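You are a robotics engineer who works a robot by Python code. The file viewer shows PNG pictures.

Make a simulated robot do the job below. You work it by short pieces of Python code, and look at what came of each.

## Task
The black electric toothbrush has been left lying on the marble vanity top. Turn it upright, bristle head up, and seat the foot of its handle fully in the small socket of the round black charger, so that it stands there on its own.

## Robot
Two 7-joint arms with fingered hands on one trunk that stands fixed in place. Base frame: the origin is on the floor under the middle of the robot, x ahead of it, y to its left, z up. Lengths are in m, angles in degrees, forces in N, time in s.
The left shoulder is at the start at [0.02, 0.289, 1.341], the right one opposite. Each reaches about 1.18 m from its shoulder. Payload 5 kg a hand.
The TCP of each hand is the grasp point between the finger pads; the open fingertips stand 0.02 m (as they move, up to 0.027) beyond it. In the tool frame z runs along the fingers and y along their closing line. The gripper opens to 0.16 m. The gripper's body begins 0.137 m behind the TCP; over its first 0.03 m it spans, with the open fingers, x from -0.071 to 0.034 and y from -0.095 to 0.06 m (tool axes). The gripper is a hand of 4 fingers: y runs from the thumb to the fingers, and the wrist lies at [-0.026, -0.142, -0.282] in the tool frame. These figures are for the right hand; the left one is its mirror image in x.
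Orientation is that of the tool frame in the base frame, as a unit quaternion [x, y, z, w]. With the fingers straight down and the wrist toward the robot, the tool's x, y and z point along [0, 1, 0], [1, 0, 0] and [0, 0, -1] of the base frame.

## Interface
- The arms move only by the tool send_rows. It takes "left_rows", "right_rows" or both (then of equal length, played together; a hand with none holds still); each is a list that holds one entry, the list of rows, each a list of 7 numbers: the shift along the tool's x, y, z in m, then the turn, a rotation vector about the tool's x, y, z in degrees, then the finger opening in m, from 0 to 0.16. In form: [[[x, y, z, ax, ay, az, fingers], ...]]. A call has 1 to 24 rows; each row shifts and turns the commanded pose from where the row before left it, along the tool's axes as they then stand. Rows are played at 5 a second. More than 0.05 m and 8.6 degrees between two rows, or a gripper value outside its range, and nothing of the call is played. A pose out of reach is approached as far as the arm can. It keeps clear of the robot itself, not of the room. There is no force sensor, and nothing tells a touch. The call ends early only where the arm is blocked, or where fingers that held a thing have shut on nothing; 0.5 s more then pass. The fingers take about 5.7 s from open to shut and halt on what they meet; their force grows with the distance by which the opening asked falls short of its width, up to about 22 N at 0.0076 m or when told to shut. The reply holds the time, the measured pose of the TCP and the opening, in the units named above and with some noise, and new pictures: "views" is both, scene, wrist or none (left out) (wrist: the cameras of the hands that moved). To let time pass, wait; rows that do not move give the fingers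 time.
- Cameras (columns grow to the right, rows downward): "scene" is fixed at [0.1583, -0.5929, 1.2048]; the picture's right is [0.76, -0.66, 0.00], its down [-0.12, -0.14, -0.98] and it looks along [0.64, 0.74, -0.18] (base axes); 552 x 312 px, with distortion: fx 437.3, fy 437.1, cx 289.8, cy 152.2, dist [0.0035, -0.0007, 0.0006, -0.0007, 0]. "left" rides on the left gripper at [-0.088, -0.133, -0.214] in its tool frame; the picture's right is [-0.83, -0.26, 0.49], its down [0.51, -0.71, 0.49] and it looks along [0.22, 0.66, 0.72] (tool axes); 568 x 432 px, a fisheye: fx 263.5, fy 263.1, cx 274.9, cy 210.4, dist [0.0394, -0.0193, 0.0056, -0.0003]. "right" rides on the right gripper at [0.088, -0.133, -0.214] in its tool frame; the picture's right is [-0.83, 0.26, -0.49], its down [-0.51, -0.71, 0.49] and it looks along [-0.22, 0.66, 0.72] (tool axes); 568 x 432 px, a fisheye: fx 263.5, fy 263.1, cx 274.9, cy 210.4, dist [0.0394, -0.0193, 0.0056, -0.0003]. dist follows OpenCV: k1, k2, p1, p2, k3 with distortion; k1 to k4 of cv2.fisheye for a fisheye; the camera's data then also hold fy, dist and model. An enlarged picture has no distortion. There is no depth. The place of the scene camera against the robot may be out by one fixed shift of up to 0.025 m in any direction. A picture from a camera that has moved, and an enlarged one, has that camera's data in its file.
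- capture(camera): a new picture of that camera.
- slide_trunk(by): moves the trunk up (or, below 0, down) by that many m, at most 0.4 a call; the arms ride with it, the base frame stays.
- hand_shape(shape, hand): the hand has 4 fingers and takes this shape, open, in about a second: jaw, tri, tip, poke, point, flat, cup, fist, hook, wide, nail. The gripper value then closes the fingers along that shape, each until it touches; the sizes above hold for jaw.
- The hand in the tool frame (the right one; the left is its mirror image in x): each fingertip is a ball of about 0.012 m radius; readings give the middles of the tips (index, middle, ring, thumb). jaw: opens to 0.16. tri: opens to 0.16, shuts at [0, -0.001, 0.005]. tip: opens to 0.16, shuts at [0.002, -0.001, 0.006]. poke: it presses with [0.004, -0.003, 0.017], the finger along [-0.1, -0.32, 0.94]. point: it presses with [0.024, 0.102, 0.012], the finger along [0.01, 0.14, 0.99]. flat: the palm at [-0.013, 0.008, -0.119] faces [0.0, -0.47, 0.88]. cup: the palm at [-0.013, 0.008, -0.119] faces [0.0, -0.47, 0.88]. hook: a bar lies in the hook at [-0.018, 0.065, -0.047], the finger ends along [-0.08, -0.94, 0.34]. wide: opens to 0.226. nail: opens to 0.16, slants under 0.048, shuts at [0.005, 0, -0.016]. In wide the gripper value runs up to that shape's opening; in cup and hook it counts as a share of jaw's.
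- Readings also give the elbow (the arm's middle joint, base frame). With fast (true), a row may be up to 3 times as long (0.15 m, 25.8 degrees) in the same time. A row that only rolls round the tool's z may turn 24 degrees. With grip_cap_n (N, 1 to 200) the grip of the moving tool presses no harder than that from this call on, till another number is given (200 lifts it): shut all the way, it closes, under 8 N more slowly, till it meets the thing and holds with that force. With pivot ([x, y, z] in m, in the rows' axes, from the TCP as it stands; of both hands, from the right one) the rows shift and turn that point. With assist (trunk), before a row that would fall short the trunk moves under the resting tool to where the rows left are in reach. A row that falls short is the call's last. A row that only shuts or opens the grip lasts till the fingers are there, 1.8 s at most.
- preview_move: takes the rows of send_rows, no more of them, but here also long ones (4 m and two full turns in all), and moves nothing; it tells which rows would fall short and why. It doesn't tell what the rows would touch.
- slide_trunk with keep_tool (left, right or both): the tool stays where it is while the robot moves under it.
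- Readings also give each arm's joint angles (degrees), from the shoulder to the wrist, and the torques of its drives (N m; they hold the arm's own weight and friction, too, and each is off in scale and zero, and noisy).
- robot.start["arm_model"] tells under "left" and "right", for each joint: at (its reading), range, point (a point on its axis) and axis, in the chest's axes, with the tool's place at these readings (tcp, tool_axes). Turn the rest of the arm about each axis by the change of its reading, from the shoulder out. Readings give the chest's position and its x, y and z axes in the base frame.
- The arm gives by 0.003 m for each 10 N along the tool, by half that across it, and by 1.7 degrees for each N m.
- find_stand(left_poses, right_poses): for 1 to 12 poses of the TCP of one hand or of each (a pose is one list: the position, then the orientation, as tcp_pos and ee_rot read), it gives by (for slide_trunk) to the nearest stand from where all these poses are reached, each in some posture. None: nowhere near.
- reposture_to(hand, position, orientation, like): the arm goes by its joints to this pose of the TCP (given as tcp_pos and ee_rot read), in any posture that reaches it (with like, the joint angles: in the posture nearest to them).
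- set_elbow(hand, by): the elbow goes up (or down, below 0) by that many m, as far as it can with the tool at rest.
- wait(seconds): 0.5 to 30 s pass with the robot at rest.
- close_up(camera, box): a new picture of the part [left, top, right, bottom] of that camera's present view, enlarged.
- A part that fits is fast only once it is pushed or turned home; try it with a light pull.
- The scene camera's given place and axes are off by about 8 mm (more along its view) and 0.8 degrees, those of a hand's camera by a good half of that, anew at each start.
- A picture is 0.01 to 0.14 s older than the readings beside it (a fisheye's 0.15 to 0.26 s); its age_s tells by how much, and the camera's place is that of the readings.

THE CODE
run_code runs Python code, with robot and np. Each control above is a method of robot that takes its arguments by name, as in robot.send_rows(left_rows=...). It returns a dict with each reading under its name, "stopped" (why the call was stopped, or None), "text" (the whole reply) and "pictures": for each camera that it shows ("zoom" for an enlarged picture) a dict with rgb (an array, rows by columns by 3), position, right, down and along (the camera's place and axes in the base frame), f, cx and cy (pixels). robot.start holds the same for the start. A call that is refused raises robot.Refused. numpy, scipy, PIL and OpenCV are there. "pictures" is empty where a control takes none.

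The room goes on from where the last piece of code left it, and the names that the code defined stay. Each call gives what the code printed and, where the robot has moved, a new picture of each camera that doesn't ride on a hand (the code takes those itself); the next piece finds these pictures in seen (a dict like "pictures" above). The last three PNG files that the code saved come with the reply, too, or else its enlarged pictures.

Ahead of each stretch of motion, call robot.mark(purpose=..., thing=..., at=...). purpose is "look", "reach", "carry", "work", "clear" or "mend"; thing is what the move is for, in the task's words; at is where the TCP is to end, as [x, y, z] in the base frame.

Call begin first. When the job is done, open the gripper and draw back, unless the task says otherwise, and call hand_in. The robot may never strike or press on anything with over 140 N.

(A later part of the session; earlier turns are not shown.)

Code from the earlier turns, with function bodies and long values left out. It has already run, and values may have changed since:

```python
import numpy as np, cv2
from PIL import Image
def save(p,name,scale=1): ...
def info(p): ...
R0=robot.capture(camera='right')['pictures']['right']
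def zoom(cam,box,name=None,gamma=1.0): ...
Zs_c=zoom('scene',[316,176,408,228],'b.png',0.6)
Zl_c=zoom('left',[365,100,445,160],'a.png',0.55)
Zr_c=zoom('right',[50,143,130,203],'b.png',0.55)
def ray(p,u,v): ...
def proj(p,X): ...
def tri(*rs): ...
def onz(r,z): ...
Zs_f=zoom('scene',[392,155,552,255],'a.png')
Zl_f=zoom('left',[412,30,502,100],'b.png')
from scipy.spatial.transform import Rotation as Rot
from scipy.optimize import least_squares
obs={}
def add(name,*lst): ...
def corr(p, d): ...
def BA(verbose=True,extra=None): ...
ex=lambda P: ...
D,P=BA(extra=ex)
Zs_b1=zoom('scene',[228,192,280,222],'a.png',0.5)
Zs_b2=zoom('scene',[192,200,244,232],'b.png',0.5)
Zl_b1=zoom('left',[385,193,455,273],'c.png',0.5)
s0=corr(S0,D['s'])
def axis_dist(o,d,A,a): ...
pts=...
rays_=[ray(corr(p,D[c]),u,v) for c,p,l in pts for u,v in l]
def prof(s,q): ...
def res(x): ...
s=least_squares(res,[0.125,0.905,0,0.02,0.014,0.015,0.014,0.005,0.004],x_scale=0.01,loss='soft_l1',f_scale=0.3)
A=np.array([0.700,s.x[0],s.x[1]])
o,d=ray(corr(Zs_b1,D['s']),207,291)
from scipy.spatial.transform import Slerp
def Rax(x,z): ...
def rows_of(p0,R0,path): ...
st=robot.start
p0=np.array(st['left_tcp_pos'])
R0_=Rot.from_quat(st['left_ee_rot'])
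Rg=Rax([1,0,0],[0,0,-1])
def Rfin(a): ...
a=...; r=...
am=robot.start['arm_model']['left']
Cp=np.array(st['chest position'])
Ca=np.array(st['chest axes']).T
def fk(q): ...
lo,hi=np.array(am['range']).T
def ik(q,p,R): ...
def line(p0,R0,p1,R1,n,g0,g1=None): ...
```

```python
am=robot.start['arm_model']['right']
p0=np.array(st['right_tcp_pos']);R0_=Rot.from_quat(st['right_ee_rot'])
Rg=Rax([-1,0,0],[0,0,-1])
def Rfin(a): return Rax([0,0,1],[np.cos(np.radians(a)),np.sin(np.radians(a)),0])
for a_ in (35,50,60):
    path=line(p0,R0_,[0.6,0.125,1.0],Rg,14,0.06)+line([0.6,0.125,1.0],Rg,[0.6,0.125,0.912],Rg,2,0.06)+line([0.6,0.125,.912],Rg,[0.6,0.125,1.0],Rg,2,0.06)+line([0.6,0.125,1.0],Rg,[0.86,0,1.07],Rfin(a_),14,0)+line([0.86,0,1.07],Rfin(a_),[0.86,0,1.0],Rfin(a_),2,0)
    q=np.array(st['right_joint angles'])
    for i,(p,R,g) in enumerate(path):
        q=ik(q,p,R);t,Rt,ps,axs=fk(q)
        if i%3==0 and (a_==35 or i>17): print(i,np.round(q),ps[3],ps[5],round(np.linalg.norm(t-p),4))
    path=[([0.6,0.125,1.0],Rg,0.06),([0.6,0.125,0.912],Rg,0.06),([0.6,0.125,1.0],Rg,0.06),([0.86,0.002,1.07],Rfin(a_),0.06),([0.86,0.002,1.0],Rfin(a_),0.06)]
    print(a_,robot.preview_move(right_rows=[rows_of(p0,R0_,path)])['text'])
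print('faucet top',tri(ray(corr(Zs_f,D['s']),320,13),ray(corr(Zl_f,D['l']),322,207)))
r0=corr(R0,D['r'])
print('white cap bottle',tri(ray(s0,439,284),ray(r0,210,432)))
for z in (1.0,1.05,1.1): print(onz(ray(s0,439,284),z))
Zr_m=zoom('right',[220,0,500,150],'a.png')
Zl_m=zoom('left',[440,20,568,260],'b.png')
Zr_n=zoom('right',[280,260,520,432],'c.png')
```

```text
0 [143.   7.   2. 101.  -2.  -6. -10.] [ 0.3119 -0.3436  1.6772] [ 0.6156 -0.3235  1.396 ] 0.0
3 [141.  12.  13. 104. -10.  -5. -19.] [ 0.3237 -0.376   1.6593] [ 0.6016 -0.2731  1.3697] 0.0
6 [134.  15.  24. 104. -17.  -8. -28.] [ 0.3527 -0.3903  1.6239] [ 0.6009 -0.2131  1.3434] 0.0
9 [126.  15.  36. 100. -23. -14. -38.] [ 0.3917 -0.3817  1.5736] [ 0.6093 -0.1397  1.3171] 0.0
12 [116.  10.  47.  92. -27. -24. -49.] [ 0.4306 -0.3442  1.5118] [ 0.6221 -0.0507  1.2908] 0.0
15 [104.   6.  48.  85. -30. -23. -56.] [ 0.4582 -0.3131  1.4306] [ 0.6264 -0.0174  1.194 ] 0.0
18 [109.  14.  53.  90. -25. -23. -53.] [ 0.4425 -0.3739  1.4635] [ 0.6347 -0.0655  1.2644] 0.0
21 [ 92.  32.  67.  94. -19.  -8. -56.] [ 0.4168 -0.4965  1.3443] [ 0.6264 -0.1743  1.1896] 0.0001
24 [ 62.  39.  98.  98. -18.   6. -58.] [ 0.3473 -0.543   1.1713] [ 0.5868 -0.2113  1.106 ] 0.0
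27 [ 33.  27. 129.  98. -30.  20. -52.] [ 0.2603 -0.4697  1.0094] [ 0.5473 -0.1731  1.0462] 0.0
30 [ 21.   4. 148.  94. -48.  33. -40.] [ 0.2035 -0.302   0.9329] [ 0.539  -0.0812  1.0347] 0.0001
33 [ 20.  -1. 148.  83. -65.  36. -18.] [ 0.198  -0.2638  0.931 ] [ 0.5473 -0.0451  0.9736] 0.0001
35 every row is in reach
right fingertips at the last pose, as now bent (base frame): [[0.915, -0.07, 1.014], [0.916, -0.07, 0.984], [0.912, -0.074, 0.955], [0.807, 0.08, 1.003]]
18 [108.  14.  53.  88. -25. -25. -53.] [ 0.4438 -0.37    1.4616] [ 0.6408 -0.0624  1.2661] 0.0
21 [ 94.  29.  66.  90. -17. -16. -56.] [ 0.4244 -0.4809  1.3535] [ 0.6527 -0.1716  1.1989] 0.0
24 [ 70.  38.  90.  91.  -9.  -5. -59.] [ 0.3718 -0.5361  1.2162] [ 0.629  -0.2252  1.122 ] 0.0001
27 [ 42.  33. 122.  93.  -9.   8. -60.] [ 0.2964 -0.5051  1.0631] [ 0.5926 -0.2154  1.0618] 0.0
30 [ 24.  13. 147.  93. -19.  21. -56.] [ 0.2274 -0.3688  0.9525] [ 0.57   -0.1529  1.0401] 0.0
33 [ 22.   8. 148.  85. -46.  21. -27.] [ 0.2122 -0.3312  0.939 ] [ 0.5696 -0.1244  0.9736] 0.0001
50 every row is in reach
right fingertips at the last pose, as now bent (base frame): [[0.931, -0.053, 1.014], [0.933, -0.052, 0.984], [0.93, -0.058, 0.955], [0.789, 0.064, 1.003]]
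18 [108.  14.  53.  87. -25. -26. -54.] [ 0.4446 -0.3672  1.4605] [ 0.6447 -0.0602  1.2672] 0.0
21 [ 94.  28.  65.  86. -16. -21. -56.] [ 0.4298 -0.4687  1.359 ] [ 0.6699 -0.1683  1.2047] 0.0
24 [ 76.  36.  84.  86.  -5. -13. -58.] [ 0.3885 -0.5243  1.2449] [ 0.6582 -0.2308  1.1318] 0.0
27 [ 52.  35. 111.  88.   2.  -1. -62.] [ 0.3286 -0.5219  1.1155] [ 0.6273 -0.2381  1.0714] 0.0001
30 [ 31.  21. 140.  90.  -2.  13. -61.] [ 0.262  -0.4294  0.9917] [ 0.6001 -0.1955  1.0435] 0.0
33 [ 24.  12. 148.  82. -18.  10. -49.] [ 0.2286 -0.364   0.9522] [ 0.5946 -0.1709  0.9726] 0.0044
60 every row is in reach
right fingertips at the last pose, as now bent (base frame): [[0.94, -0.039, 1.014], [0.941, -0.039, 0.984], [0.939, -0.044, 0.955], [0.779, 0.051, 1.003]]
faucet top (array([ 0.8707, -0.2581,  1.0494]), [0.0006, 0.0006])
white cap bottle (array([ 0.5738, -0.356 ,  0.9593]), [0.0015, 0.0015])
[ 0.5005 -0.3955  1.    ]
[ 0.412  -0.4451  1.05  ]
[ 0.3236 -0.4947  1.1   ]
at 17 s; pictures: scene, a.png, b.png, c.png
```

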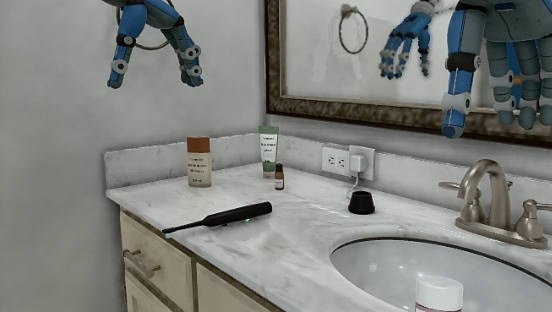

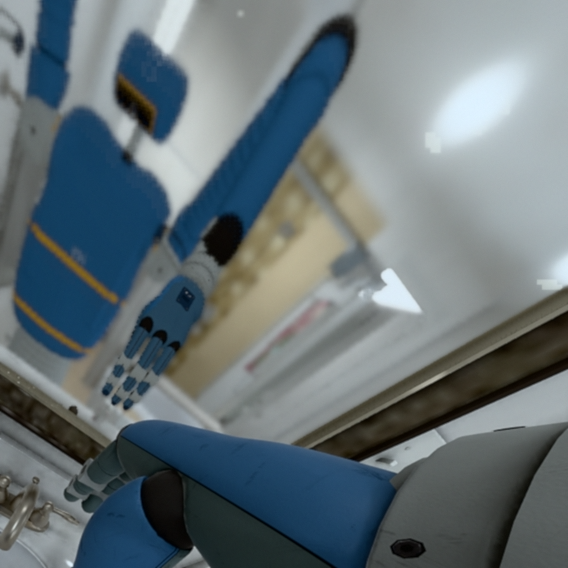

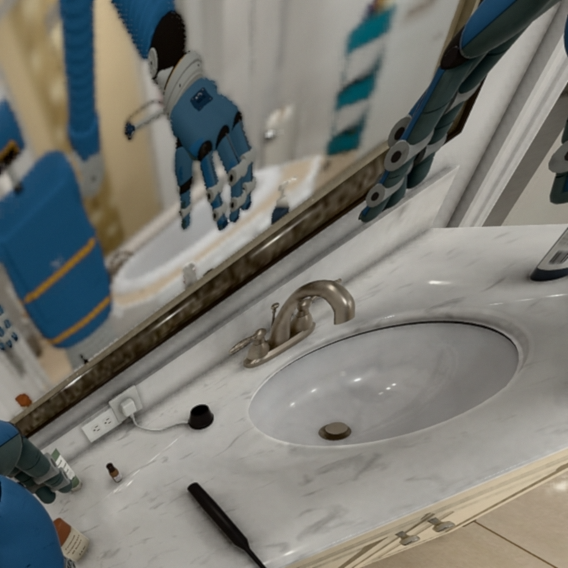

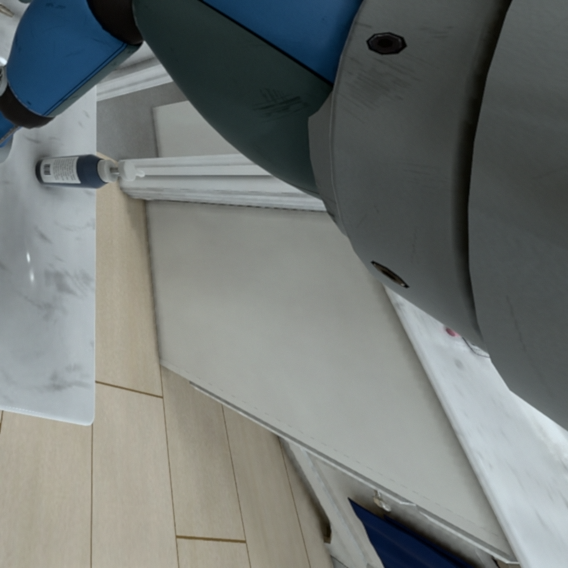

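```python
def ease(n,ramp=0.3):
    t=np.linspace(0,1,1001);v=np.minimum(1,np.minimum(t,1-t)/ramp);v=0.5-0.5*np.cos(np.pi*v)+0.08
    s=np.cumsum(v);s=(s-s[0])/(s[-1]-s[0]);return np.interp(np.arange(1,n+1)/n,t,s)
def bez(Ps,us):
    Ps=np.array(Ps,float);t=np.linspace(0,1,501)[:,None]
    c=(1-t)**3*Ps[0]+3*t*(1-t)**2*Ps[1]+3*t*t*(1-t)*Ps[2]+t**3*Ps[3]
    L=np.r_[0,np.cumsum(np.linalg.norm(np.diff(c,axis=0),axis=1))];L/=L[-1]
    return np.stack([np.interp(us,L,c[:,k]) for k in range(3)],1)
cmd=[p0.copy(),R0_]
def go(path,**kw):
    global last
    rows=rows_of(cmd[0],cmd[1],path)
    last=robot.send_rows(right_rows=[rows],**kw)
    cmd[0],cmd[1]=np.array(path[-1][0],float),path[-1][1]
    print('stopped',last['stopped'])
    for k in last:
        if k.startswith('right_') or k in('t','chest position'): print(k,last[k])
    print('err',np.array(last['right_tcp_pos'])-cmd[0],np.degrees((Rot.from_quat(last['right_ee_rot'])*cmd[1].inv()).as_rotvec()))
    return last
Rg=Rax([-1,0,0.0176],[0,0,-1])
us=ease(20)
ps=bez([p0,[0.70,-0.12,1.135],[0.595,0.125,1.11],[0.595,0.125,0.965]],us)
sl=Slerp([0,1],Rot.concatenate([R0_,Rg]))
path=[(p,sl(min(1,u/0.93)),max(0.056,0.16-0.104*(i+1)/18)) for i,(p,u) in enumerate(zip(ps,us))]
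rows=np.array(rows_of(p0,R0_,path));print(np.linalg.norm(rows[:,:3],axis=1).max(),np.linalg.norm(rows[:,3:6],axis=1).max())
pv=robot.preview_move(right_rows=[rows.tolist()]);print(pv['text'])
if pv['text'].startswith('every row'):
    robot.mark(purpose='reach',thing='black electric toothbrush',at=[0.595,0.125,0.912])
    go(path,views='wrist')
    R1=robot.capture(camera='right')['pictures']['right'];L1=robot.capture(camera='left')['pictures']['left']
    save(R1,'r.png',2);save(L1,'l.png',2);st1=last
```

```text
0.03742836291308906 6.70008634713887
every row is in reach
right fingertips at the last pose, as now bent (base frame): [[0.582, 0.216, 0.963], [0.612, 0.217, 0.961], [0.641, 0.218, 0.967], [0.593, 0.032, 0.964]]
stopped None
t 21.8
right_tcp_pos [0.594, 0.1253, 0.9669]
right_ee_rot [0.0, 1.0, 0.001, -0.009]
right_opening 0.0565
right_shape jaw
right_fingertips [[0.0099, 0.0396, 0.006], [-0.019, 0.0404, 0.0058], [-0.0482, 0.0423, -0.0005], [0.0001, -0.0405, 0.0039]]
right_joint angles [111.1, 7.3, 48.4, 89.4, -25.5, -24.9, -55.0]
right_joint torques [50.13, 7.71, 21.98, -16.93, 2.7, 1.45, -0.17]
right_elbow [0.4451, -0.3209, 1.4804]
chest position [0.0081, 0.0023, 1.3411]
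err [-0.001   0.0003  0.0019] [ 0.1146  0.023  -0.001 ]
at 22 s; pictures: scene, r.png, l.png
```

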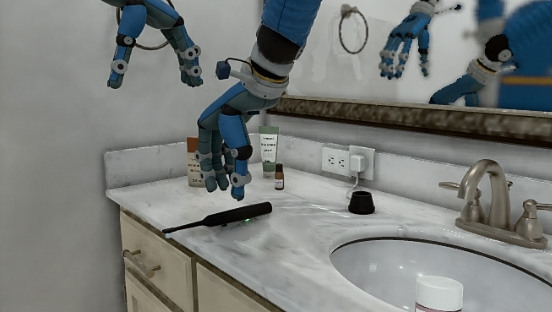

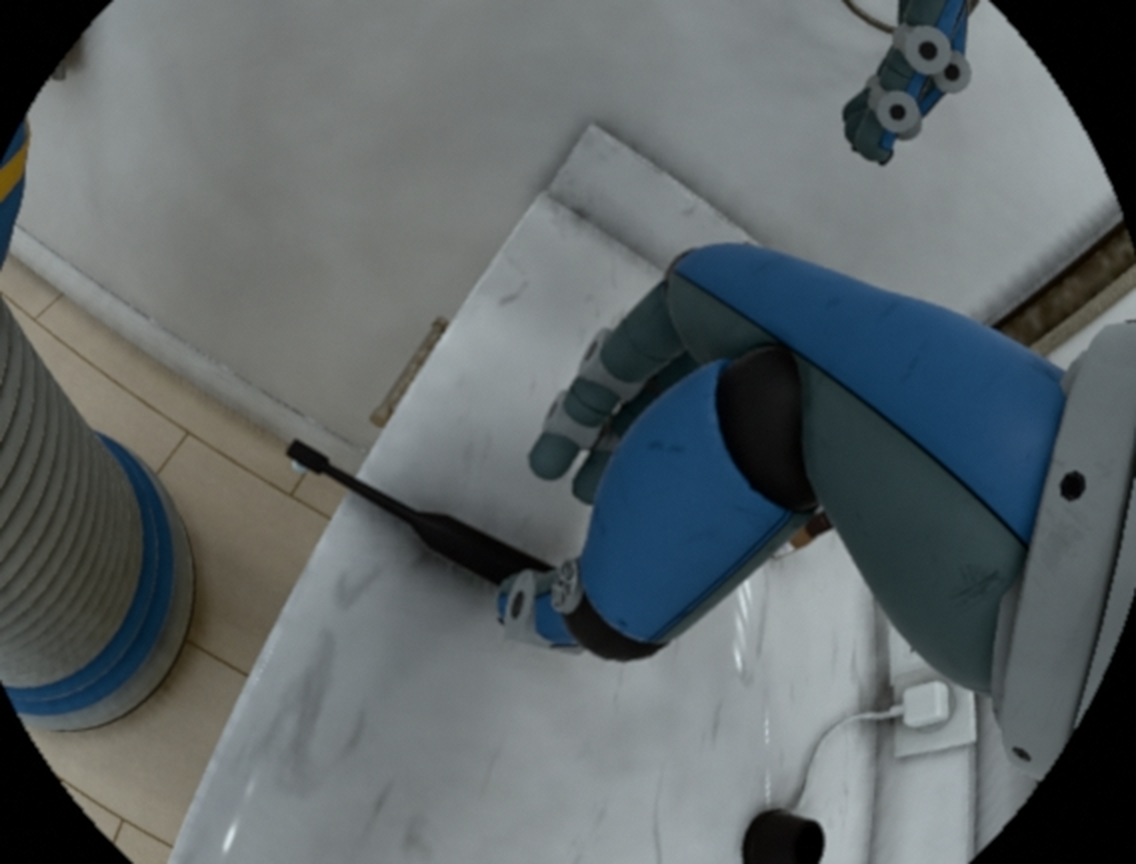

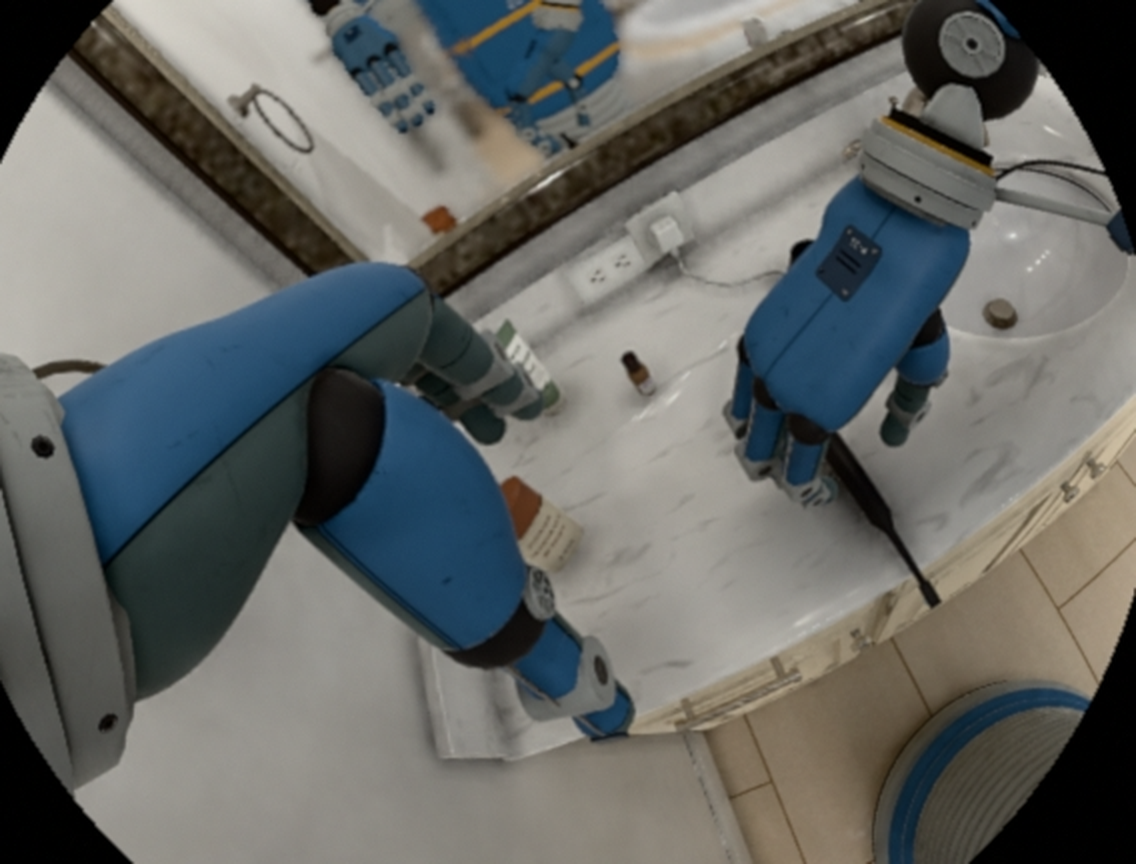

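```python
def overlay(p,c,circles,name,gamma=0.7,scale=2,lines=()):
    q=corr(p,D[c]);a=(255*(p['rgb']/255.)**gamma).astype(np.uint8)
    a=cv2.resize(a,None,fx=scale,fy=scale,interpolation=cv2.INTER_CUBIC)
    for X,r in circles:
        X=np.array(X);v=X-q['position'];v/=np.linalg.norm(v);e1=np.cross(v,[0.1,0.2,1]);e1/=np.linalg.norm(e1);e2=np.cross(v,e1)
        t=np.linspace(0,2*np.pi,40)[:,None]
        uv=proj(q,X+r*(np.cos(t)*e1+np.sin(t)*e2))*scale
        cv2.polylines(a,[np.round(uv).astype(np.int32)],True,(255,0,0),1,cv2.LINE_AA)
    for Ln in lines:
        cv2.polylines(a,[np.round(proj(q,Ln)*scale).astype(np.int32)],False,(0,255,0),1,cv2.LINE_AA)
    Image.fromarray(a).save(name)
def tips(s): return np.array(s['right_tcp_pos'])+Rot.from_quat(s['right_ee_rot']).apply(s['right_fingertips'])
Zr1_b=zoom('right',[135,190,295,320]);Zs1_h=zoom('scene',[170,145,290,235]);Zl1_h=zoom('left',[355,175,485,285])
cs_=[(t,0.012) for t in tips(last)]+[(P[n],0.001) for n in ('headtip','headbase','neck')]
overlay(Zr1_b,'r',cs_,'a.png');overlay(Zs1_h,'s',cs_,'b.png');overlay(Zl1_h,'l',cs_,'c.png')
print(info(Zl1_h))
```

```text
{'position': array([0.4202, 0.2418, 1.3879]), 'right': array([-0.2605, -0.8345, -0.4857]), 'down': array([-0.7102,  0.5063, -0.4891]), 'along': array([ 0.6541,  0.2176, -0.7245]), 'f': 792.1, 'cx': -248.2, 'cy': 205.9, 'age_s': 0.212}
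at 22 s; pictures: a.png, b.png, c.png
```

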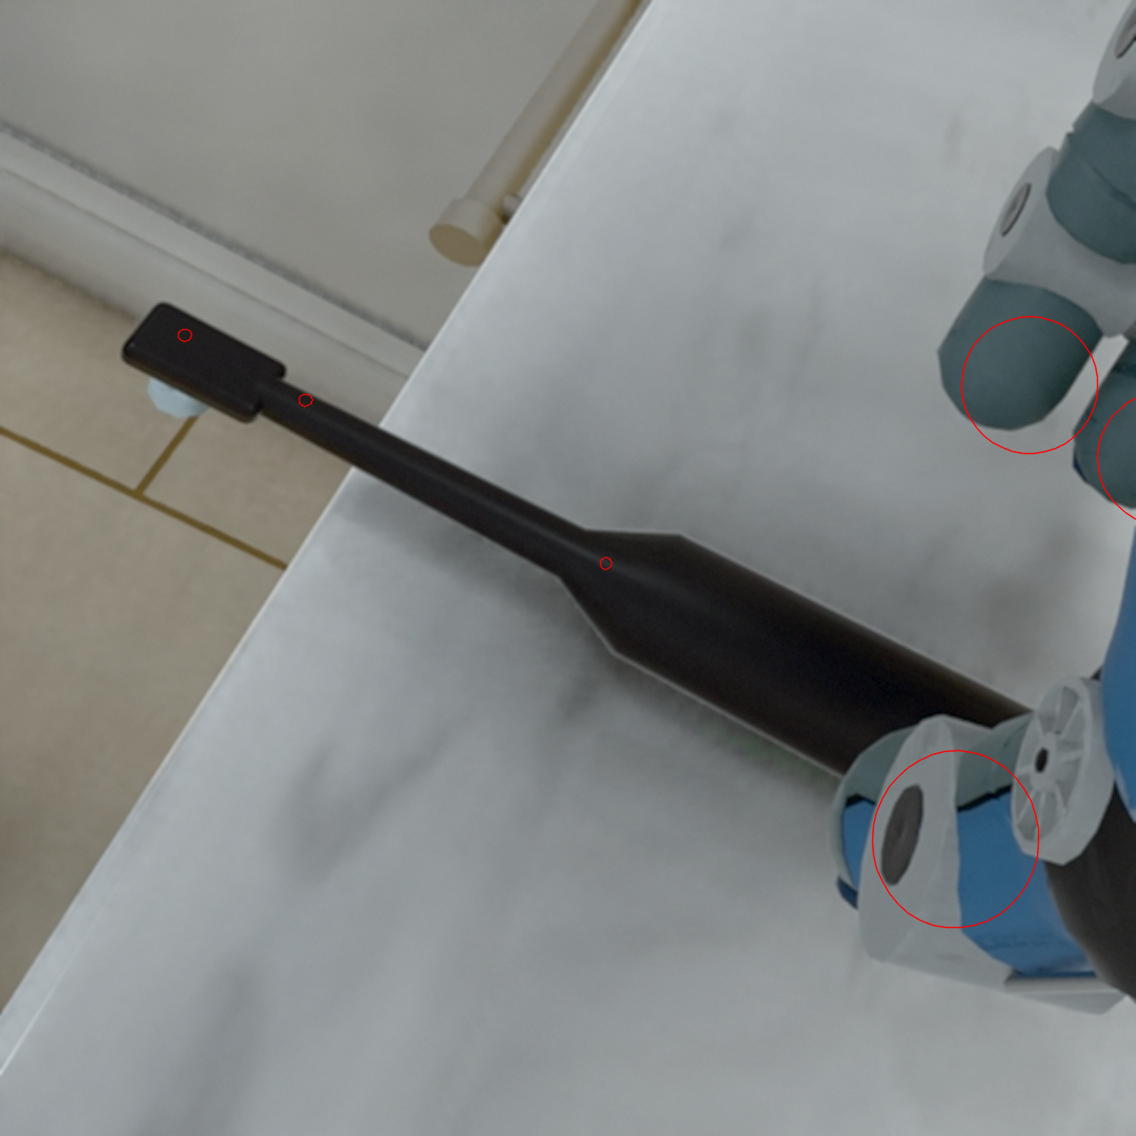

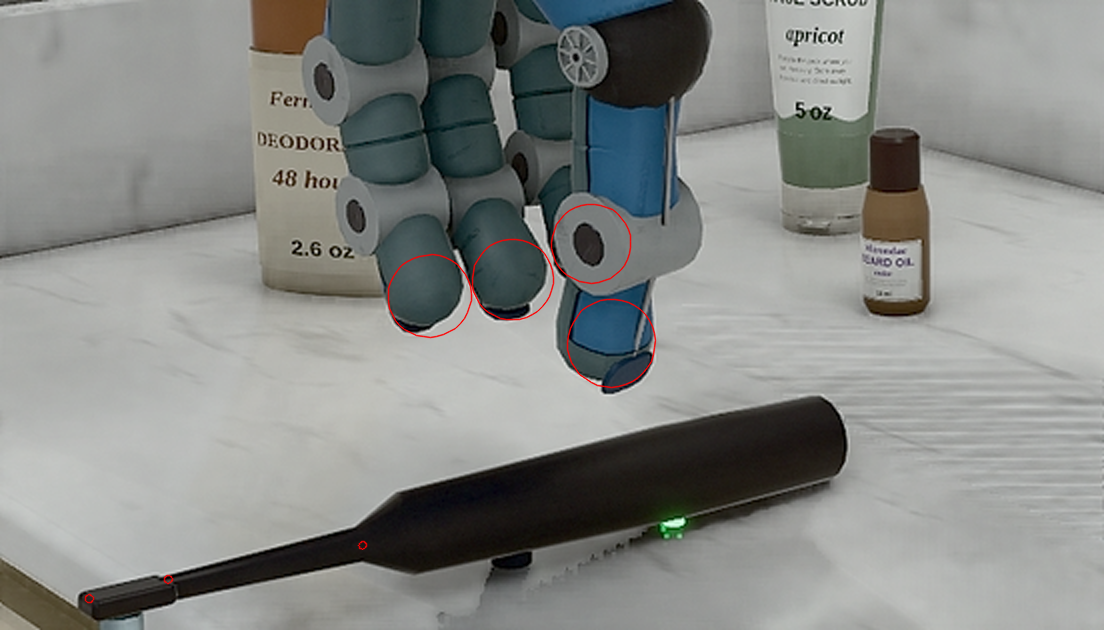

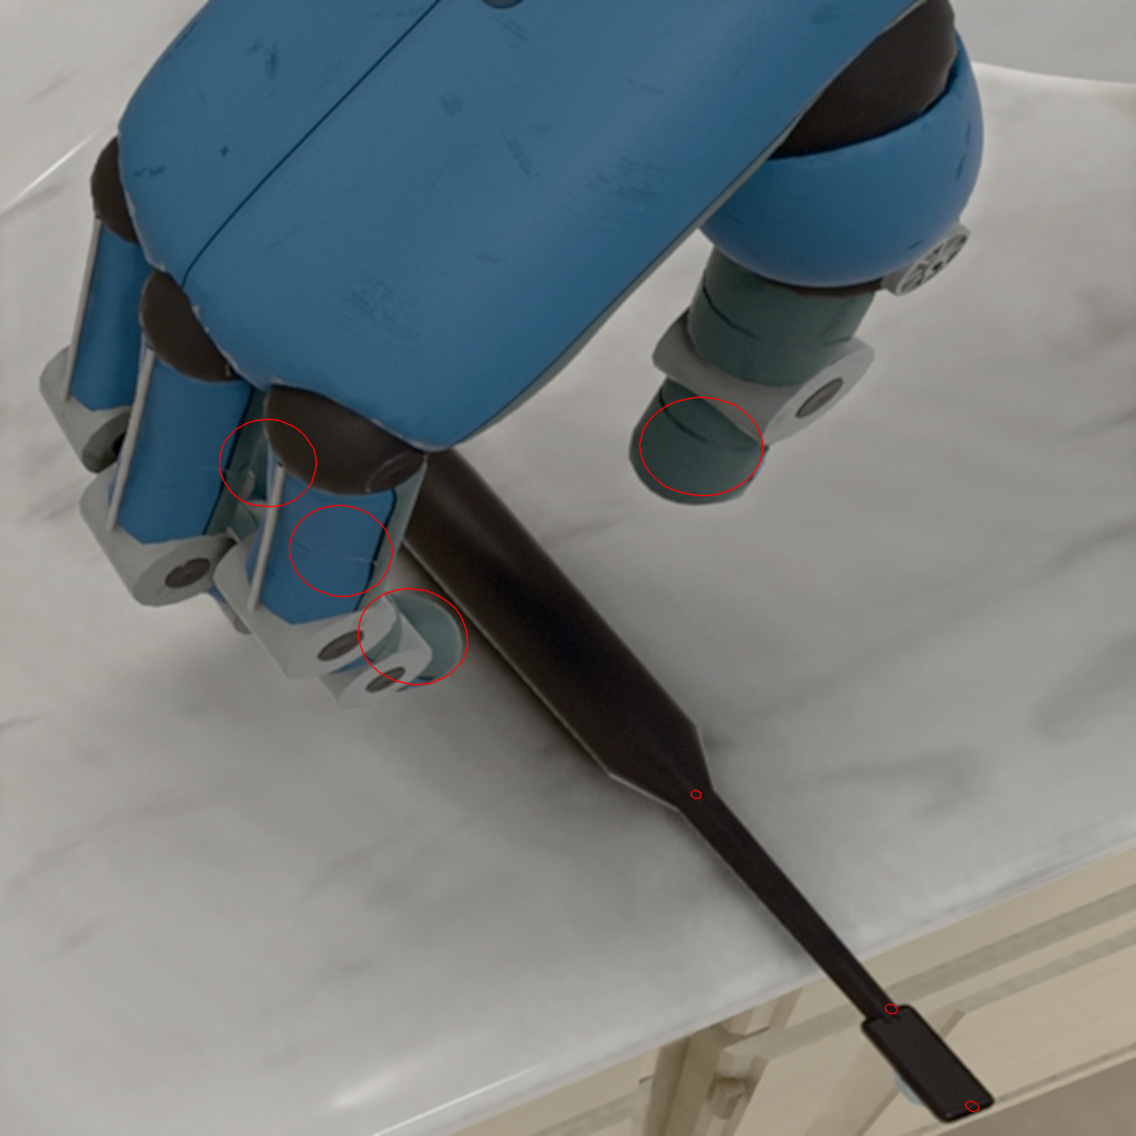

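```python
Zr1_c=zoom('right',[355,380,425,432],'a.png',0.55);Zr1_o=zoom('right',[430,320,500,390],'b.png',0.8)
```

```text
at 22 s; pictures: a.png, b.png
```

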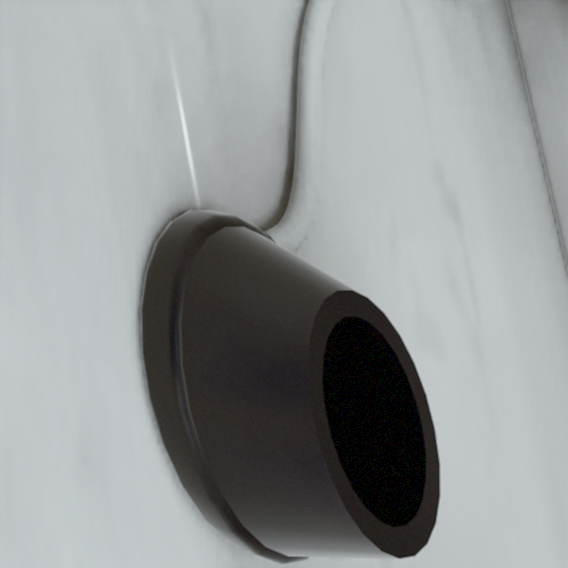

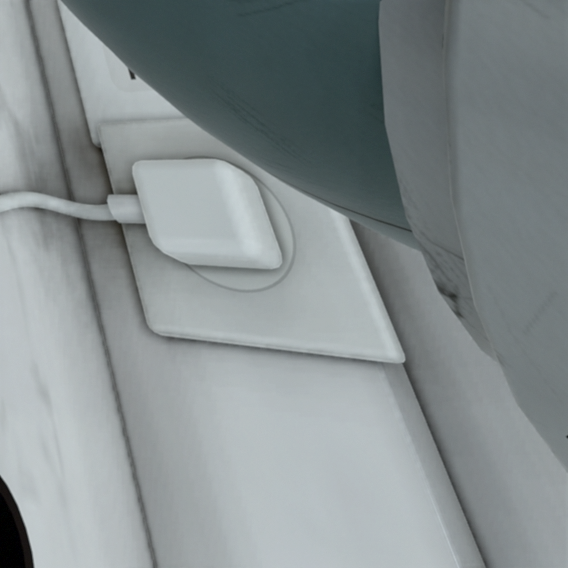

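```python
add('socket',('r',Zr1_c,374.5,421.5));add('plate2BR',('r',Zr1_o,153,331))
add('headtip',('r',Zr1_b,142/2,327/2));add('headbase',('r',Zr1_b,266/2,388/2));add('neck',('r',Zr1_b,572/2,552/2))
add('shoulder',('r',Zr1_b,648/2,593/2),('s',Zs_b2,190,208),('l',Zl_b1,428.5,453))
obs.pop('foot')
add('index1',('r',Zr1_b,1003/2,366/2),('s',Zs1_h,423/2,287/2),('l',Zl1_h,411/2,639/2))
add('thumb1',('s',Zs1_h,602/2,339/2),('l',Zl1_h,696/2,450/2))
T1=tips(st1)
def BA(verbose=True,extra=None):
    names=list(obs)
    X0=[tri(*[ray(p,u,v) for c,p,u,v in obs[n]])[0] for n in names]
    ci={'s':0,'l':1,'r':2}
    keys=[]
    def key(c,p):
        for i,(cc,pp) in enumerate(keys):
            if cc==c and np.linalg.norm(pp-p['position'])<0.0006: return i
        keys.append((c,np.array(p['position'])));return len(keys)-1
    ks={(n,j):key(o[0],o[1]) for n in names for j,o in enumerate(obs[n])}
    nk=len(keys);n0=18+3*nk
    sig=np.r_[[.014]*3,[np.radians(.55)]*3,([.003]*3+[np.radians(.3)]*3)*2,[0.001]*3*nk]
    def res(x):
        r=list(x[:n0]/sig)
        for i,n in enumerate(names):
            X=x[n0+3*i:n0+3+3*i]
            for j,(c,p,u,v) in enumerate(obs[n]):
                o,d=ray(corr(p,x[6*ci[c]:6*ci[c]+6]),u,v);k=ks[n,j]
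                r+=list(np.cross(X-o-x[18+3*k:21+3*k],d)/0.0006)
        if extra: r+=extra({n:x[n0+3*i:n0+3+3*i] for i,n in enumerate(names)})
        return np.array(r)
    s=least_squares(res,np.r_[np.zeros(n0),np.ravel(X0)],x_scale=0.01)
    C=np.linalg.inv(s.jac.T@s.jac);sd=np.sqrt(np.diag(C))
    D={c:s.x[6*i:6*i+6] for c,i in ci.items()}
    P={n:s.x[n0+3*i:n0+3+3*i] for i,n in enumerate(names)}
    if verbose:
        for c in D: print(c,D[c][:3],np.degrees(D[c][3:]))
        for k in range(nk): print(keys[k],s.x[18+3*k:21+3*k])
        for i,n in enumerate(names): print(n,P[n],sd[n0+3*i:n0+3+3*i],tri(*[ray(corr(p,D[c]),u,v) for c,p,u,v in obs[n]])[1])
    return D,P
ex=lambda P:[(P['hole1'][2]-P['hole2'][2])/0.0003]+list((P['index1']-T1[0])/0.0015)+list((P['thumb1']-T1[3])/0.002)
D,P=BA(extra=ex);print(T1)
rays_=[ray(corr(p,D[c]),u,v) for c,p,l in pts for u,v in l]
s=least_squares(res,[0.125,0.905,0,0.02,0.014,0.015,0.014,0.005,0.004],x_scale=0.01,loss='soft_l1',f_scale=0.3);print(s.x)
cs=corr(Zs_c,D['s'])
for z in (0.888,0.89,0.892,0.894,0.896):
    qs=[onz(ray(cs,274,234),z),onz(ray(corr(Zr_c,D['r']),330,390),z),onz(ray(corr(Zl_c,D['l']),240,390),z),onz(ray(corr(Zr1_c,D['r']),144,350),z)]
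    print(z,[round(float(np.linalg.norm((q-P['socket'])[:2])),4) for q in qs])
```

```text
s [-0.0074  0.006  -0.0185] [-0.4104 -0.4786  0.0584]
l [ 0.0003 -0.0023 -0.0025] [ 0.0788 -0.1197 -0.0479]
r [0.0016 0.0029 0.0025] [-0.1421  0.1895  0.2745]
('s', array([ 0.1583, -0.5929,  1.2048])) [-0.0001 -0.     -0.    ]
('l', array([0.4207, 0.2404, 1.3898])) [-0.0003 -0.      0.0002]
('r', array([ 0.633 , -0.2247,  1.336 ])) [0.     0.0003 0.0001]
('r', array([ 0.5096, -0.0065,  1.1815])) [ 0.0007 -0.     -0.0004]
('l', array([0.4202, 0.2418, 1.3879])) [ 0.0003 -0.0002  0.0001]
socket [ 0.8619 -0.0006  0.9292] [0.0019 0.0013 0.0018] [0.0003, 0.0004, 0.0004, 0.0002]
hole1 [1.0107 0.2451 0.9434] [0.0028 0.0022 0.0019] [0.0001, 0.0001, 0.0]
hole2 [1.0106 0.2051 0.9434] [0.0028 0.002  0.0019] [0.0002, 0.0001, 0.0002]
plateTL [1.0117 0.2747 0.9772] [0.0029 0.0022 0.0018] [0.0003, 0.0007, 0.0004]
plate2BR [1.0111 0.0878 0.9144] [0.0027 0.0018 0.002 ] [0.0007, 0.0005, 0.0004, 0.0005]
captop [0.8381 0.2581 0.955 ] [0.0021 0.0019 0.0016] [0.0001, 0.0004, 0.0003]
tubeTR [0.9148 0.3527 1.0372] [0.0027 0.0023 0.0017] [0.0002, 0.0002]
handleL [ 0.945  -0.1372  0.9628] [0.0023 0.0015 0.002 ] [0.0006, 0.0005, 0.0007]
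ballR [ 0.9446 -0.3143  0.9613] [0.0025 0.0018 0.0024] [0.0001, 0.0001, 0.0001]
spout [ 0.8104 -0.263   0.9881] [0.0019 0.0015 0.002 ] [0.0001, 0.0003, 0.0004]
headtip [0.4565 0.124  0.909 ] [0.001  0.0013 0.0014] [0.0001, 0.0007, 0.0007]
headbase [0.4784 0.1237 0.9093] [0.001  0.0013 0.0014] [0.0006, 0.0004, 0.0009]
neck [0.5367 0.1242 0.9046] [0.001  0.0013 0.0015] [0.0006, 0.0004, 0.0009]
deod26 [0.6868 0.4183 0.9054] [0.0019 0.0024 0.0018] [0.0004, 0.0004]
shoulder [0.5513 0.1238 0.905 ] [0.001  0.0013 0.0015] [0.0003, 0.0002, 0.0002]
index1 [0.5832 0.1647 0.9616] [0.001  0.0011 0.0011] [0.0003, 0.0004, 0.0004]
thumb1 [0.593  0.0851 0.9621] [0.001  0.0011 0.0012] [0.0, 0.0]
[[0.584  0.1649 0.9612]
 [0.6129 0.1657 0.9608]
 [0.6422 0.1676 0.9666]
 [0.5938 0.0848 0.9629]]
[0.1238 0.9018 0.0011 0.0201 0.0132 0.014  0.0131 0.0049 0.0032]
0.888 [0.0235, 0.0264, 0.0254, 0.0254]
0.89 [0.0293, 0.0278, 0.0273, 0.0276]
0.892 [0.0351, 0.0291, 0.0291, 0.0298]
0.894 [0.0409, 0.0304, 0.0309, 0.032]
0.896 [0.0468, 0.0317, 0.0328, 0.0343]
at 22 s; pictures: none, as the robot has not moved
```

```python
def meas(n=6):
    rr=[robot.capture(camera='right') for i in range(n)]
    if 'right_tcp_pos' in rr[0]:
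        a=np.array([r['right_tcp_pos'] for r in rr]);print('tcp',a.mean(0),a.std(0))
        return a.mean(0),Rot.from_quat([r['right_ee_rot'] for r in rr]).mean()
    a=np.array([r['pictures']['right']['position'] for r in rr]);print('cam',a.mean(0),a.std(0),list(rr[0]))
    return np.array(last['right_tcp_pos']),Rot.from_quat(last['right_ee_rot'])
pm,Rm=meas()
cmd[0]=pm.copy()
def seg(p1,R1,n,g0,g1=None,ramp=0.35):
    sl=Slerp([0,1],Rot.concatenate([cmd[1],R1]));g1=g0 if g1 is None else g1
    return [(cmd[0]+(np.array(p1)-cmd[0])*u,sl(min(1,u)),g0+(g1-g0)*u) for u in ease(n,ramp)]
robot.mark(purpose='reach',thing='black electric toothbrush',at=[0.595,0.124,0.910])
go(seg([0.595,0.124,0.910],Rg,7,0.056,0.044))
Zs2=zoom('scene',[180,175,280,235]);Zr2=zoom('right',[170,170,330,330])
cs_=[(t,0.012) for t in tips(last)]
overlay(Zs2,'s',cs_,'a.png');overlay(Zr2,'r',cs_,'b.png')
```

```text
cam [ 0.5096 -0.0065  1.1815] [0. 0. 0.] ['stopped', 'text', 'taken', 'pictures']
stopped None
t 23.7
right_tcp_pos [0.593, 0.1225, 0.9113]
right_ee_rot [0.0, 1.0, 0.0, -0.01]
right_opening 0.0463
right_shape jaw
right_fingertips [[0.0117, 0.0338, 0.0061], [-0.0188, 0.0347, 0.0057], [-0.0492, 0.0349, -0.0005], [0.0001, -0.0367, 0.0035]]
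right_joint angles [106.0, 6.6, 47.2, 87.3, -26.7, -22.4, -57.2]
right_joint torques [51.01, 5.36, 22.65, -15.71, 2.36, 1.48, -0.17]
right_elbow [0.4559, -0.315, 1.4422]
chest position [0.0082, 0.0024, 1.3411]
err [-0.002  -0.0015  0.0013] [-0.      0.1376 -0.    ]
at 24 s; pictures: scene, a.png, b.png
```

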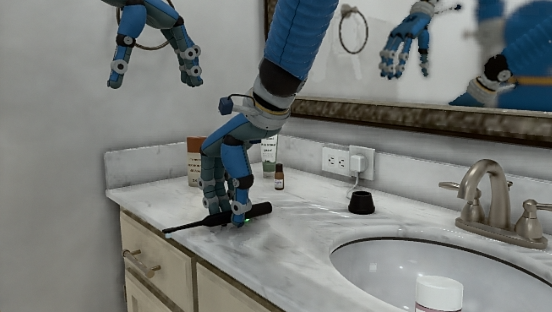

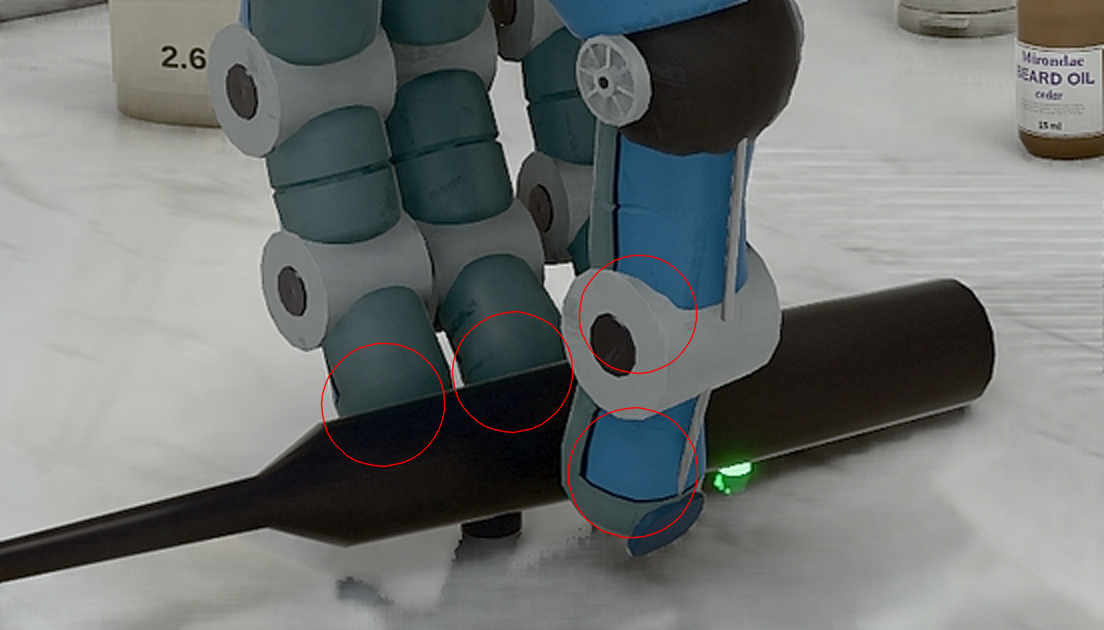

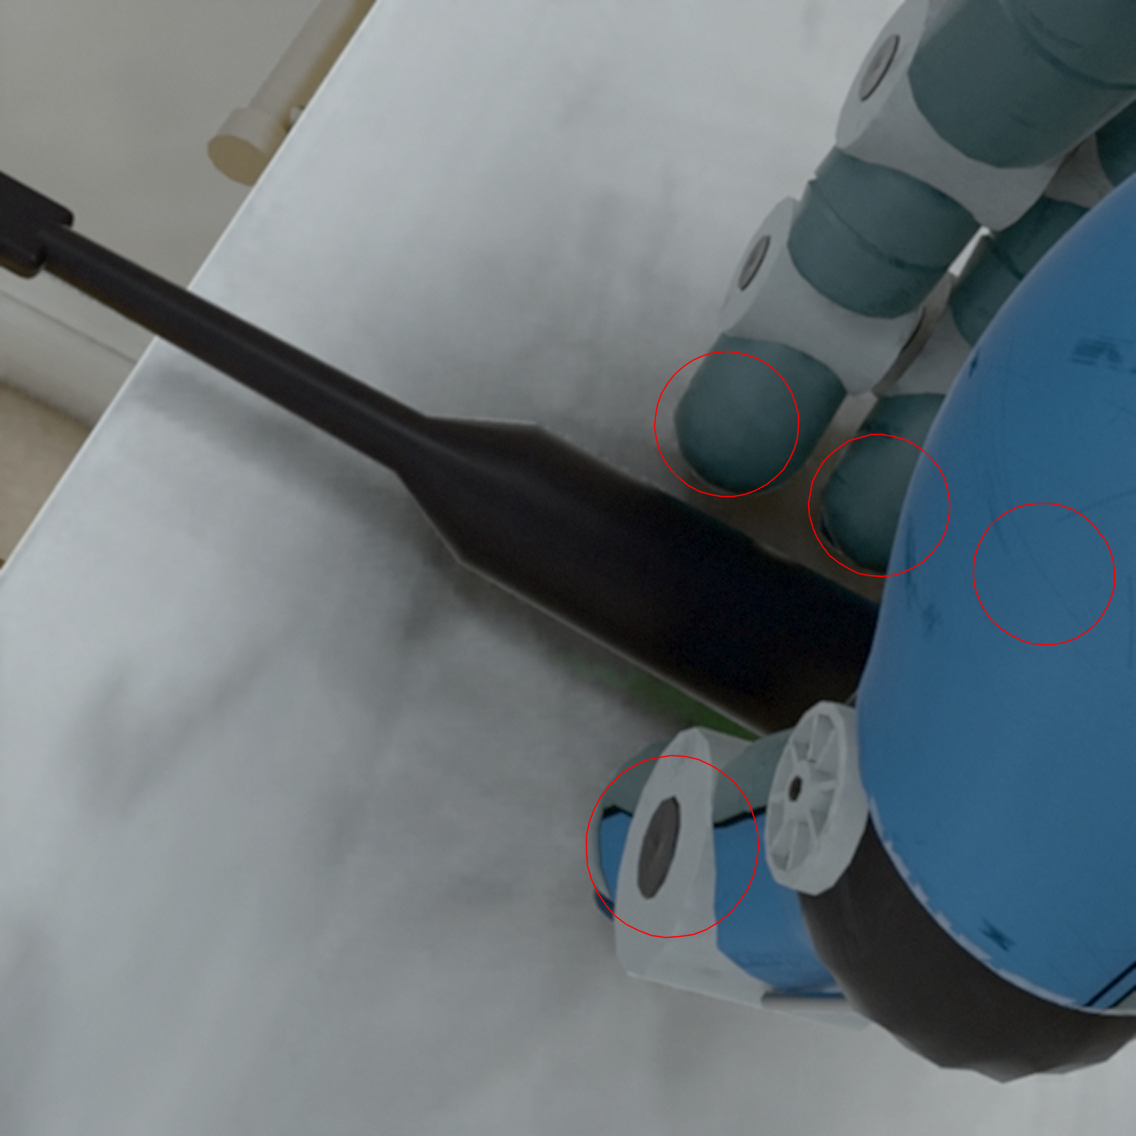

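```python
cmd[0]=np.array([0.5937,0.123,0.9105])
robot.mark(purpose='reach',thing='black electric toothbrush',at=[0.595,0.124,0.909])
pg=np.array([0.595,0.124,0.909])
go([(pg,Rg,0.038),(pg,Rg,0.0),(pg,Rg,0.0)],grip_cap_n=15)
Zs3=zoom('scene',[180,175,280,235]);Zr3=zoom('right',[150,150,330,330])
cs_=[(t,0.012) for t in tips(last)]
overlay(Zs3,'s',[],'a.png');overlay(Zr3,'r',[],'b.png');st3=last
```

```text
stopped None
t 25.6
right_tcp_pos [0.5966, 0.1232, 0.9097]
right_ee_rot [0.0, 1.0, 0.0, -0.009]
right_opening 0.0241
right_shape jaw
right_fingertips [[0.011, 0.0219, 0.0057], [-0.0192, 0.0235, 0.0054], [-0.0481, 0.0229, -0.0017], [-0.0003, -0.0248, 0.0041]]
right_joint angles [105.8, 6.5, 47.3, 86.9, -26.7, -22.5, -57.3]
right_joint torques [50.35, 5.22, 21.96, -15.93, 2.46, 1.49, -0.14]
right_elbow [0.4561, -0.3162, 1.4388]
chest position [0.0082, 0.0023, 1.3411]
err [ 0.0016 -0.0008  0.0007] [0.    0.023 0.   ]
at 26 s; pictures: scene, a.png, b.png
```

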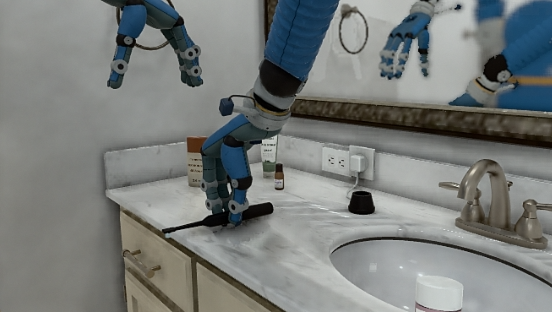

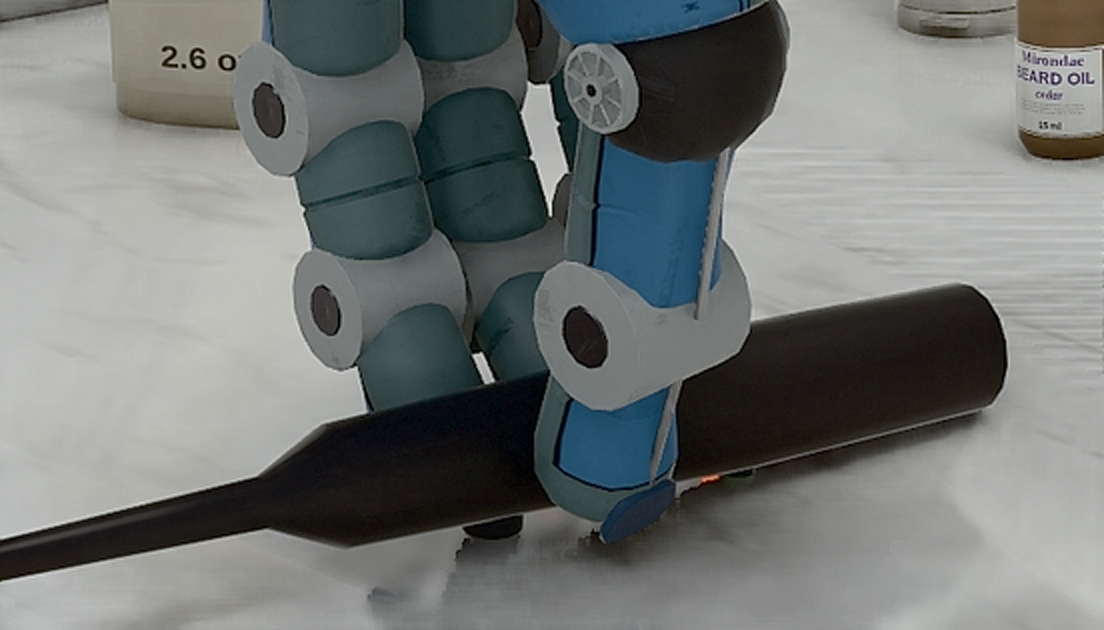

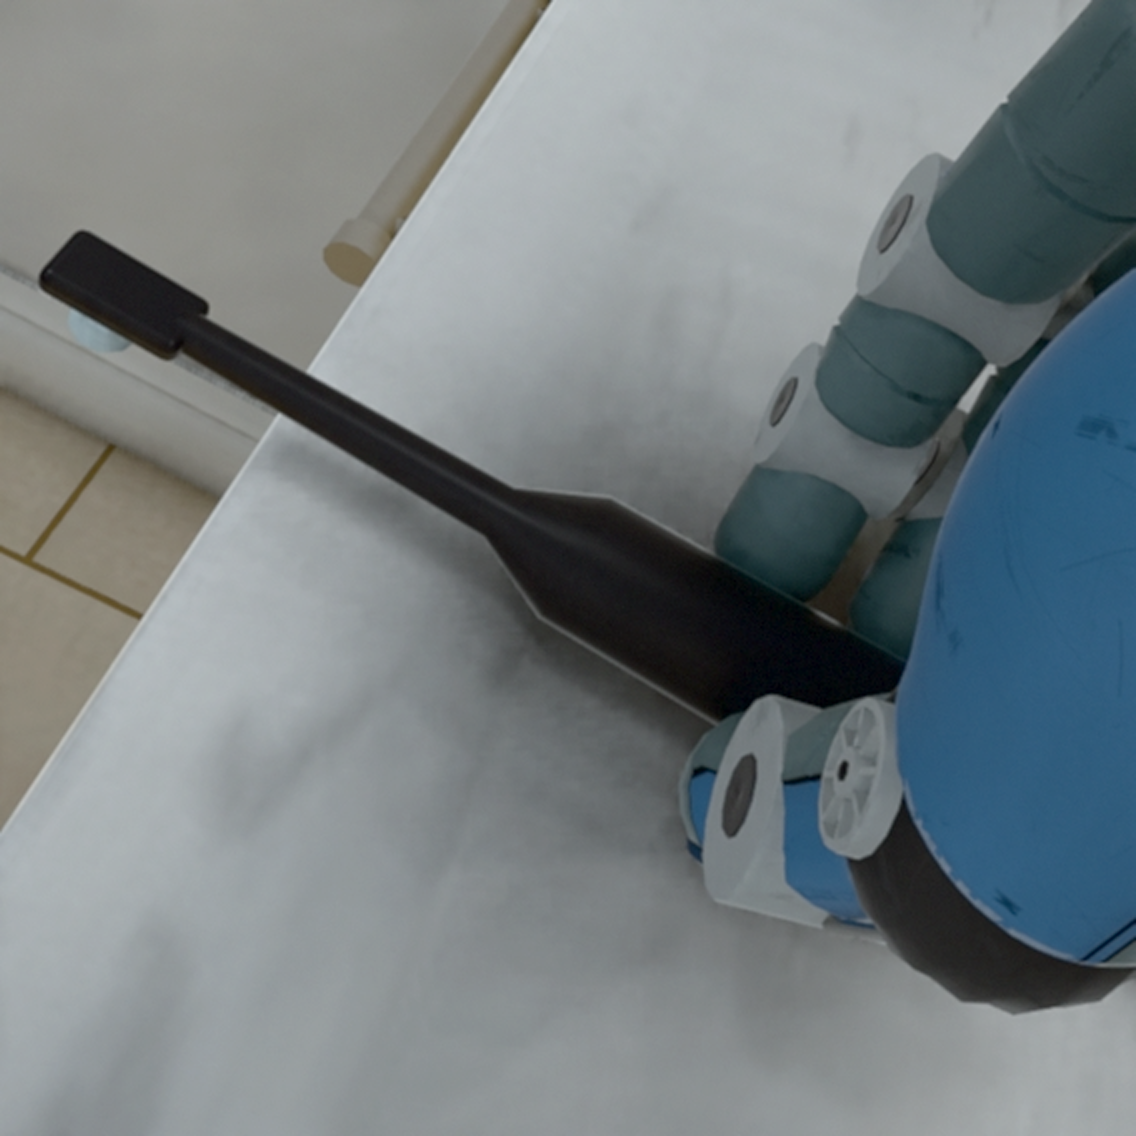

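```python
robot.mark(purpose='carry',thing='black electric toothbrush',at=[0.86,-0.003,1.05])
go(seg([0.60,0.122,0.985],Rg,8,0.0))
Zs4=zoom('scene',[150,140,290,220]);Zr4=zoom('right',[150,150,330,330]);Zl4=zoom('left',[370,150,520,310])
overlay(Zs4,'s',[],'a.png');overlay(Zr4,'r',[],'b.png');overlay(Zl4,'l',[],'c.png');st4=last
```

```text
stopped None
t 28.0
right_tcp_pos [0.6001, 0.1208, 0.9858]
right_ee_rot [0.0, 1.0, 0.001, -0.01]
right_opening 0.0239
right_shape jaw
right_fingertips [[0.011, 0.0219, 0.0057], [-0.0201, 0.0229, 0.0064], [-0.0482, 0.0215, -0.0003], [-0.0003, -0.0248, 0.0041]]
right_joint angles [112.3, 8.1, 49.0, 89.0, -24.9, -26.8, -55.2]
right_joint torques [51.33, 7.54, 22.78, -17.38, 2.82, 1.58, -0.14]
right_elbow [0.4415, -0.325, 1.4896]
chest position [0.0082, 0.0023, 1.3411]
err [ 0.0001 -0.0012  0.0008] [ 0.1146  0.1376 -0.001 ]
at 28 s; pictures: scene, a.png, b.png, c.png
```

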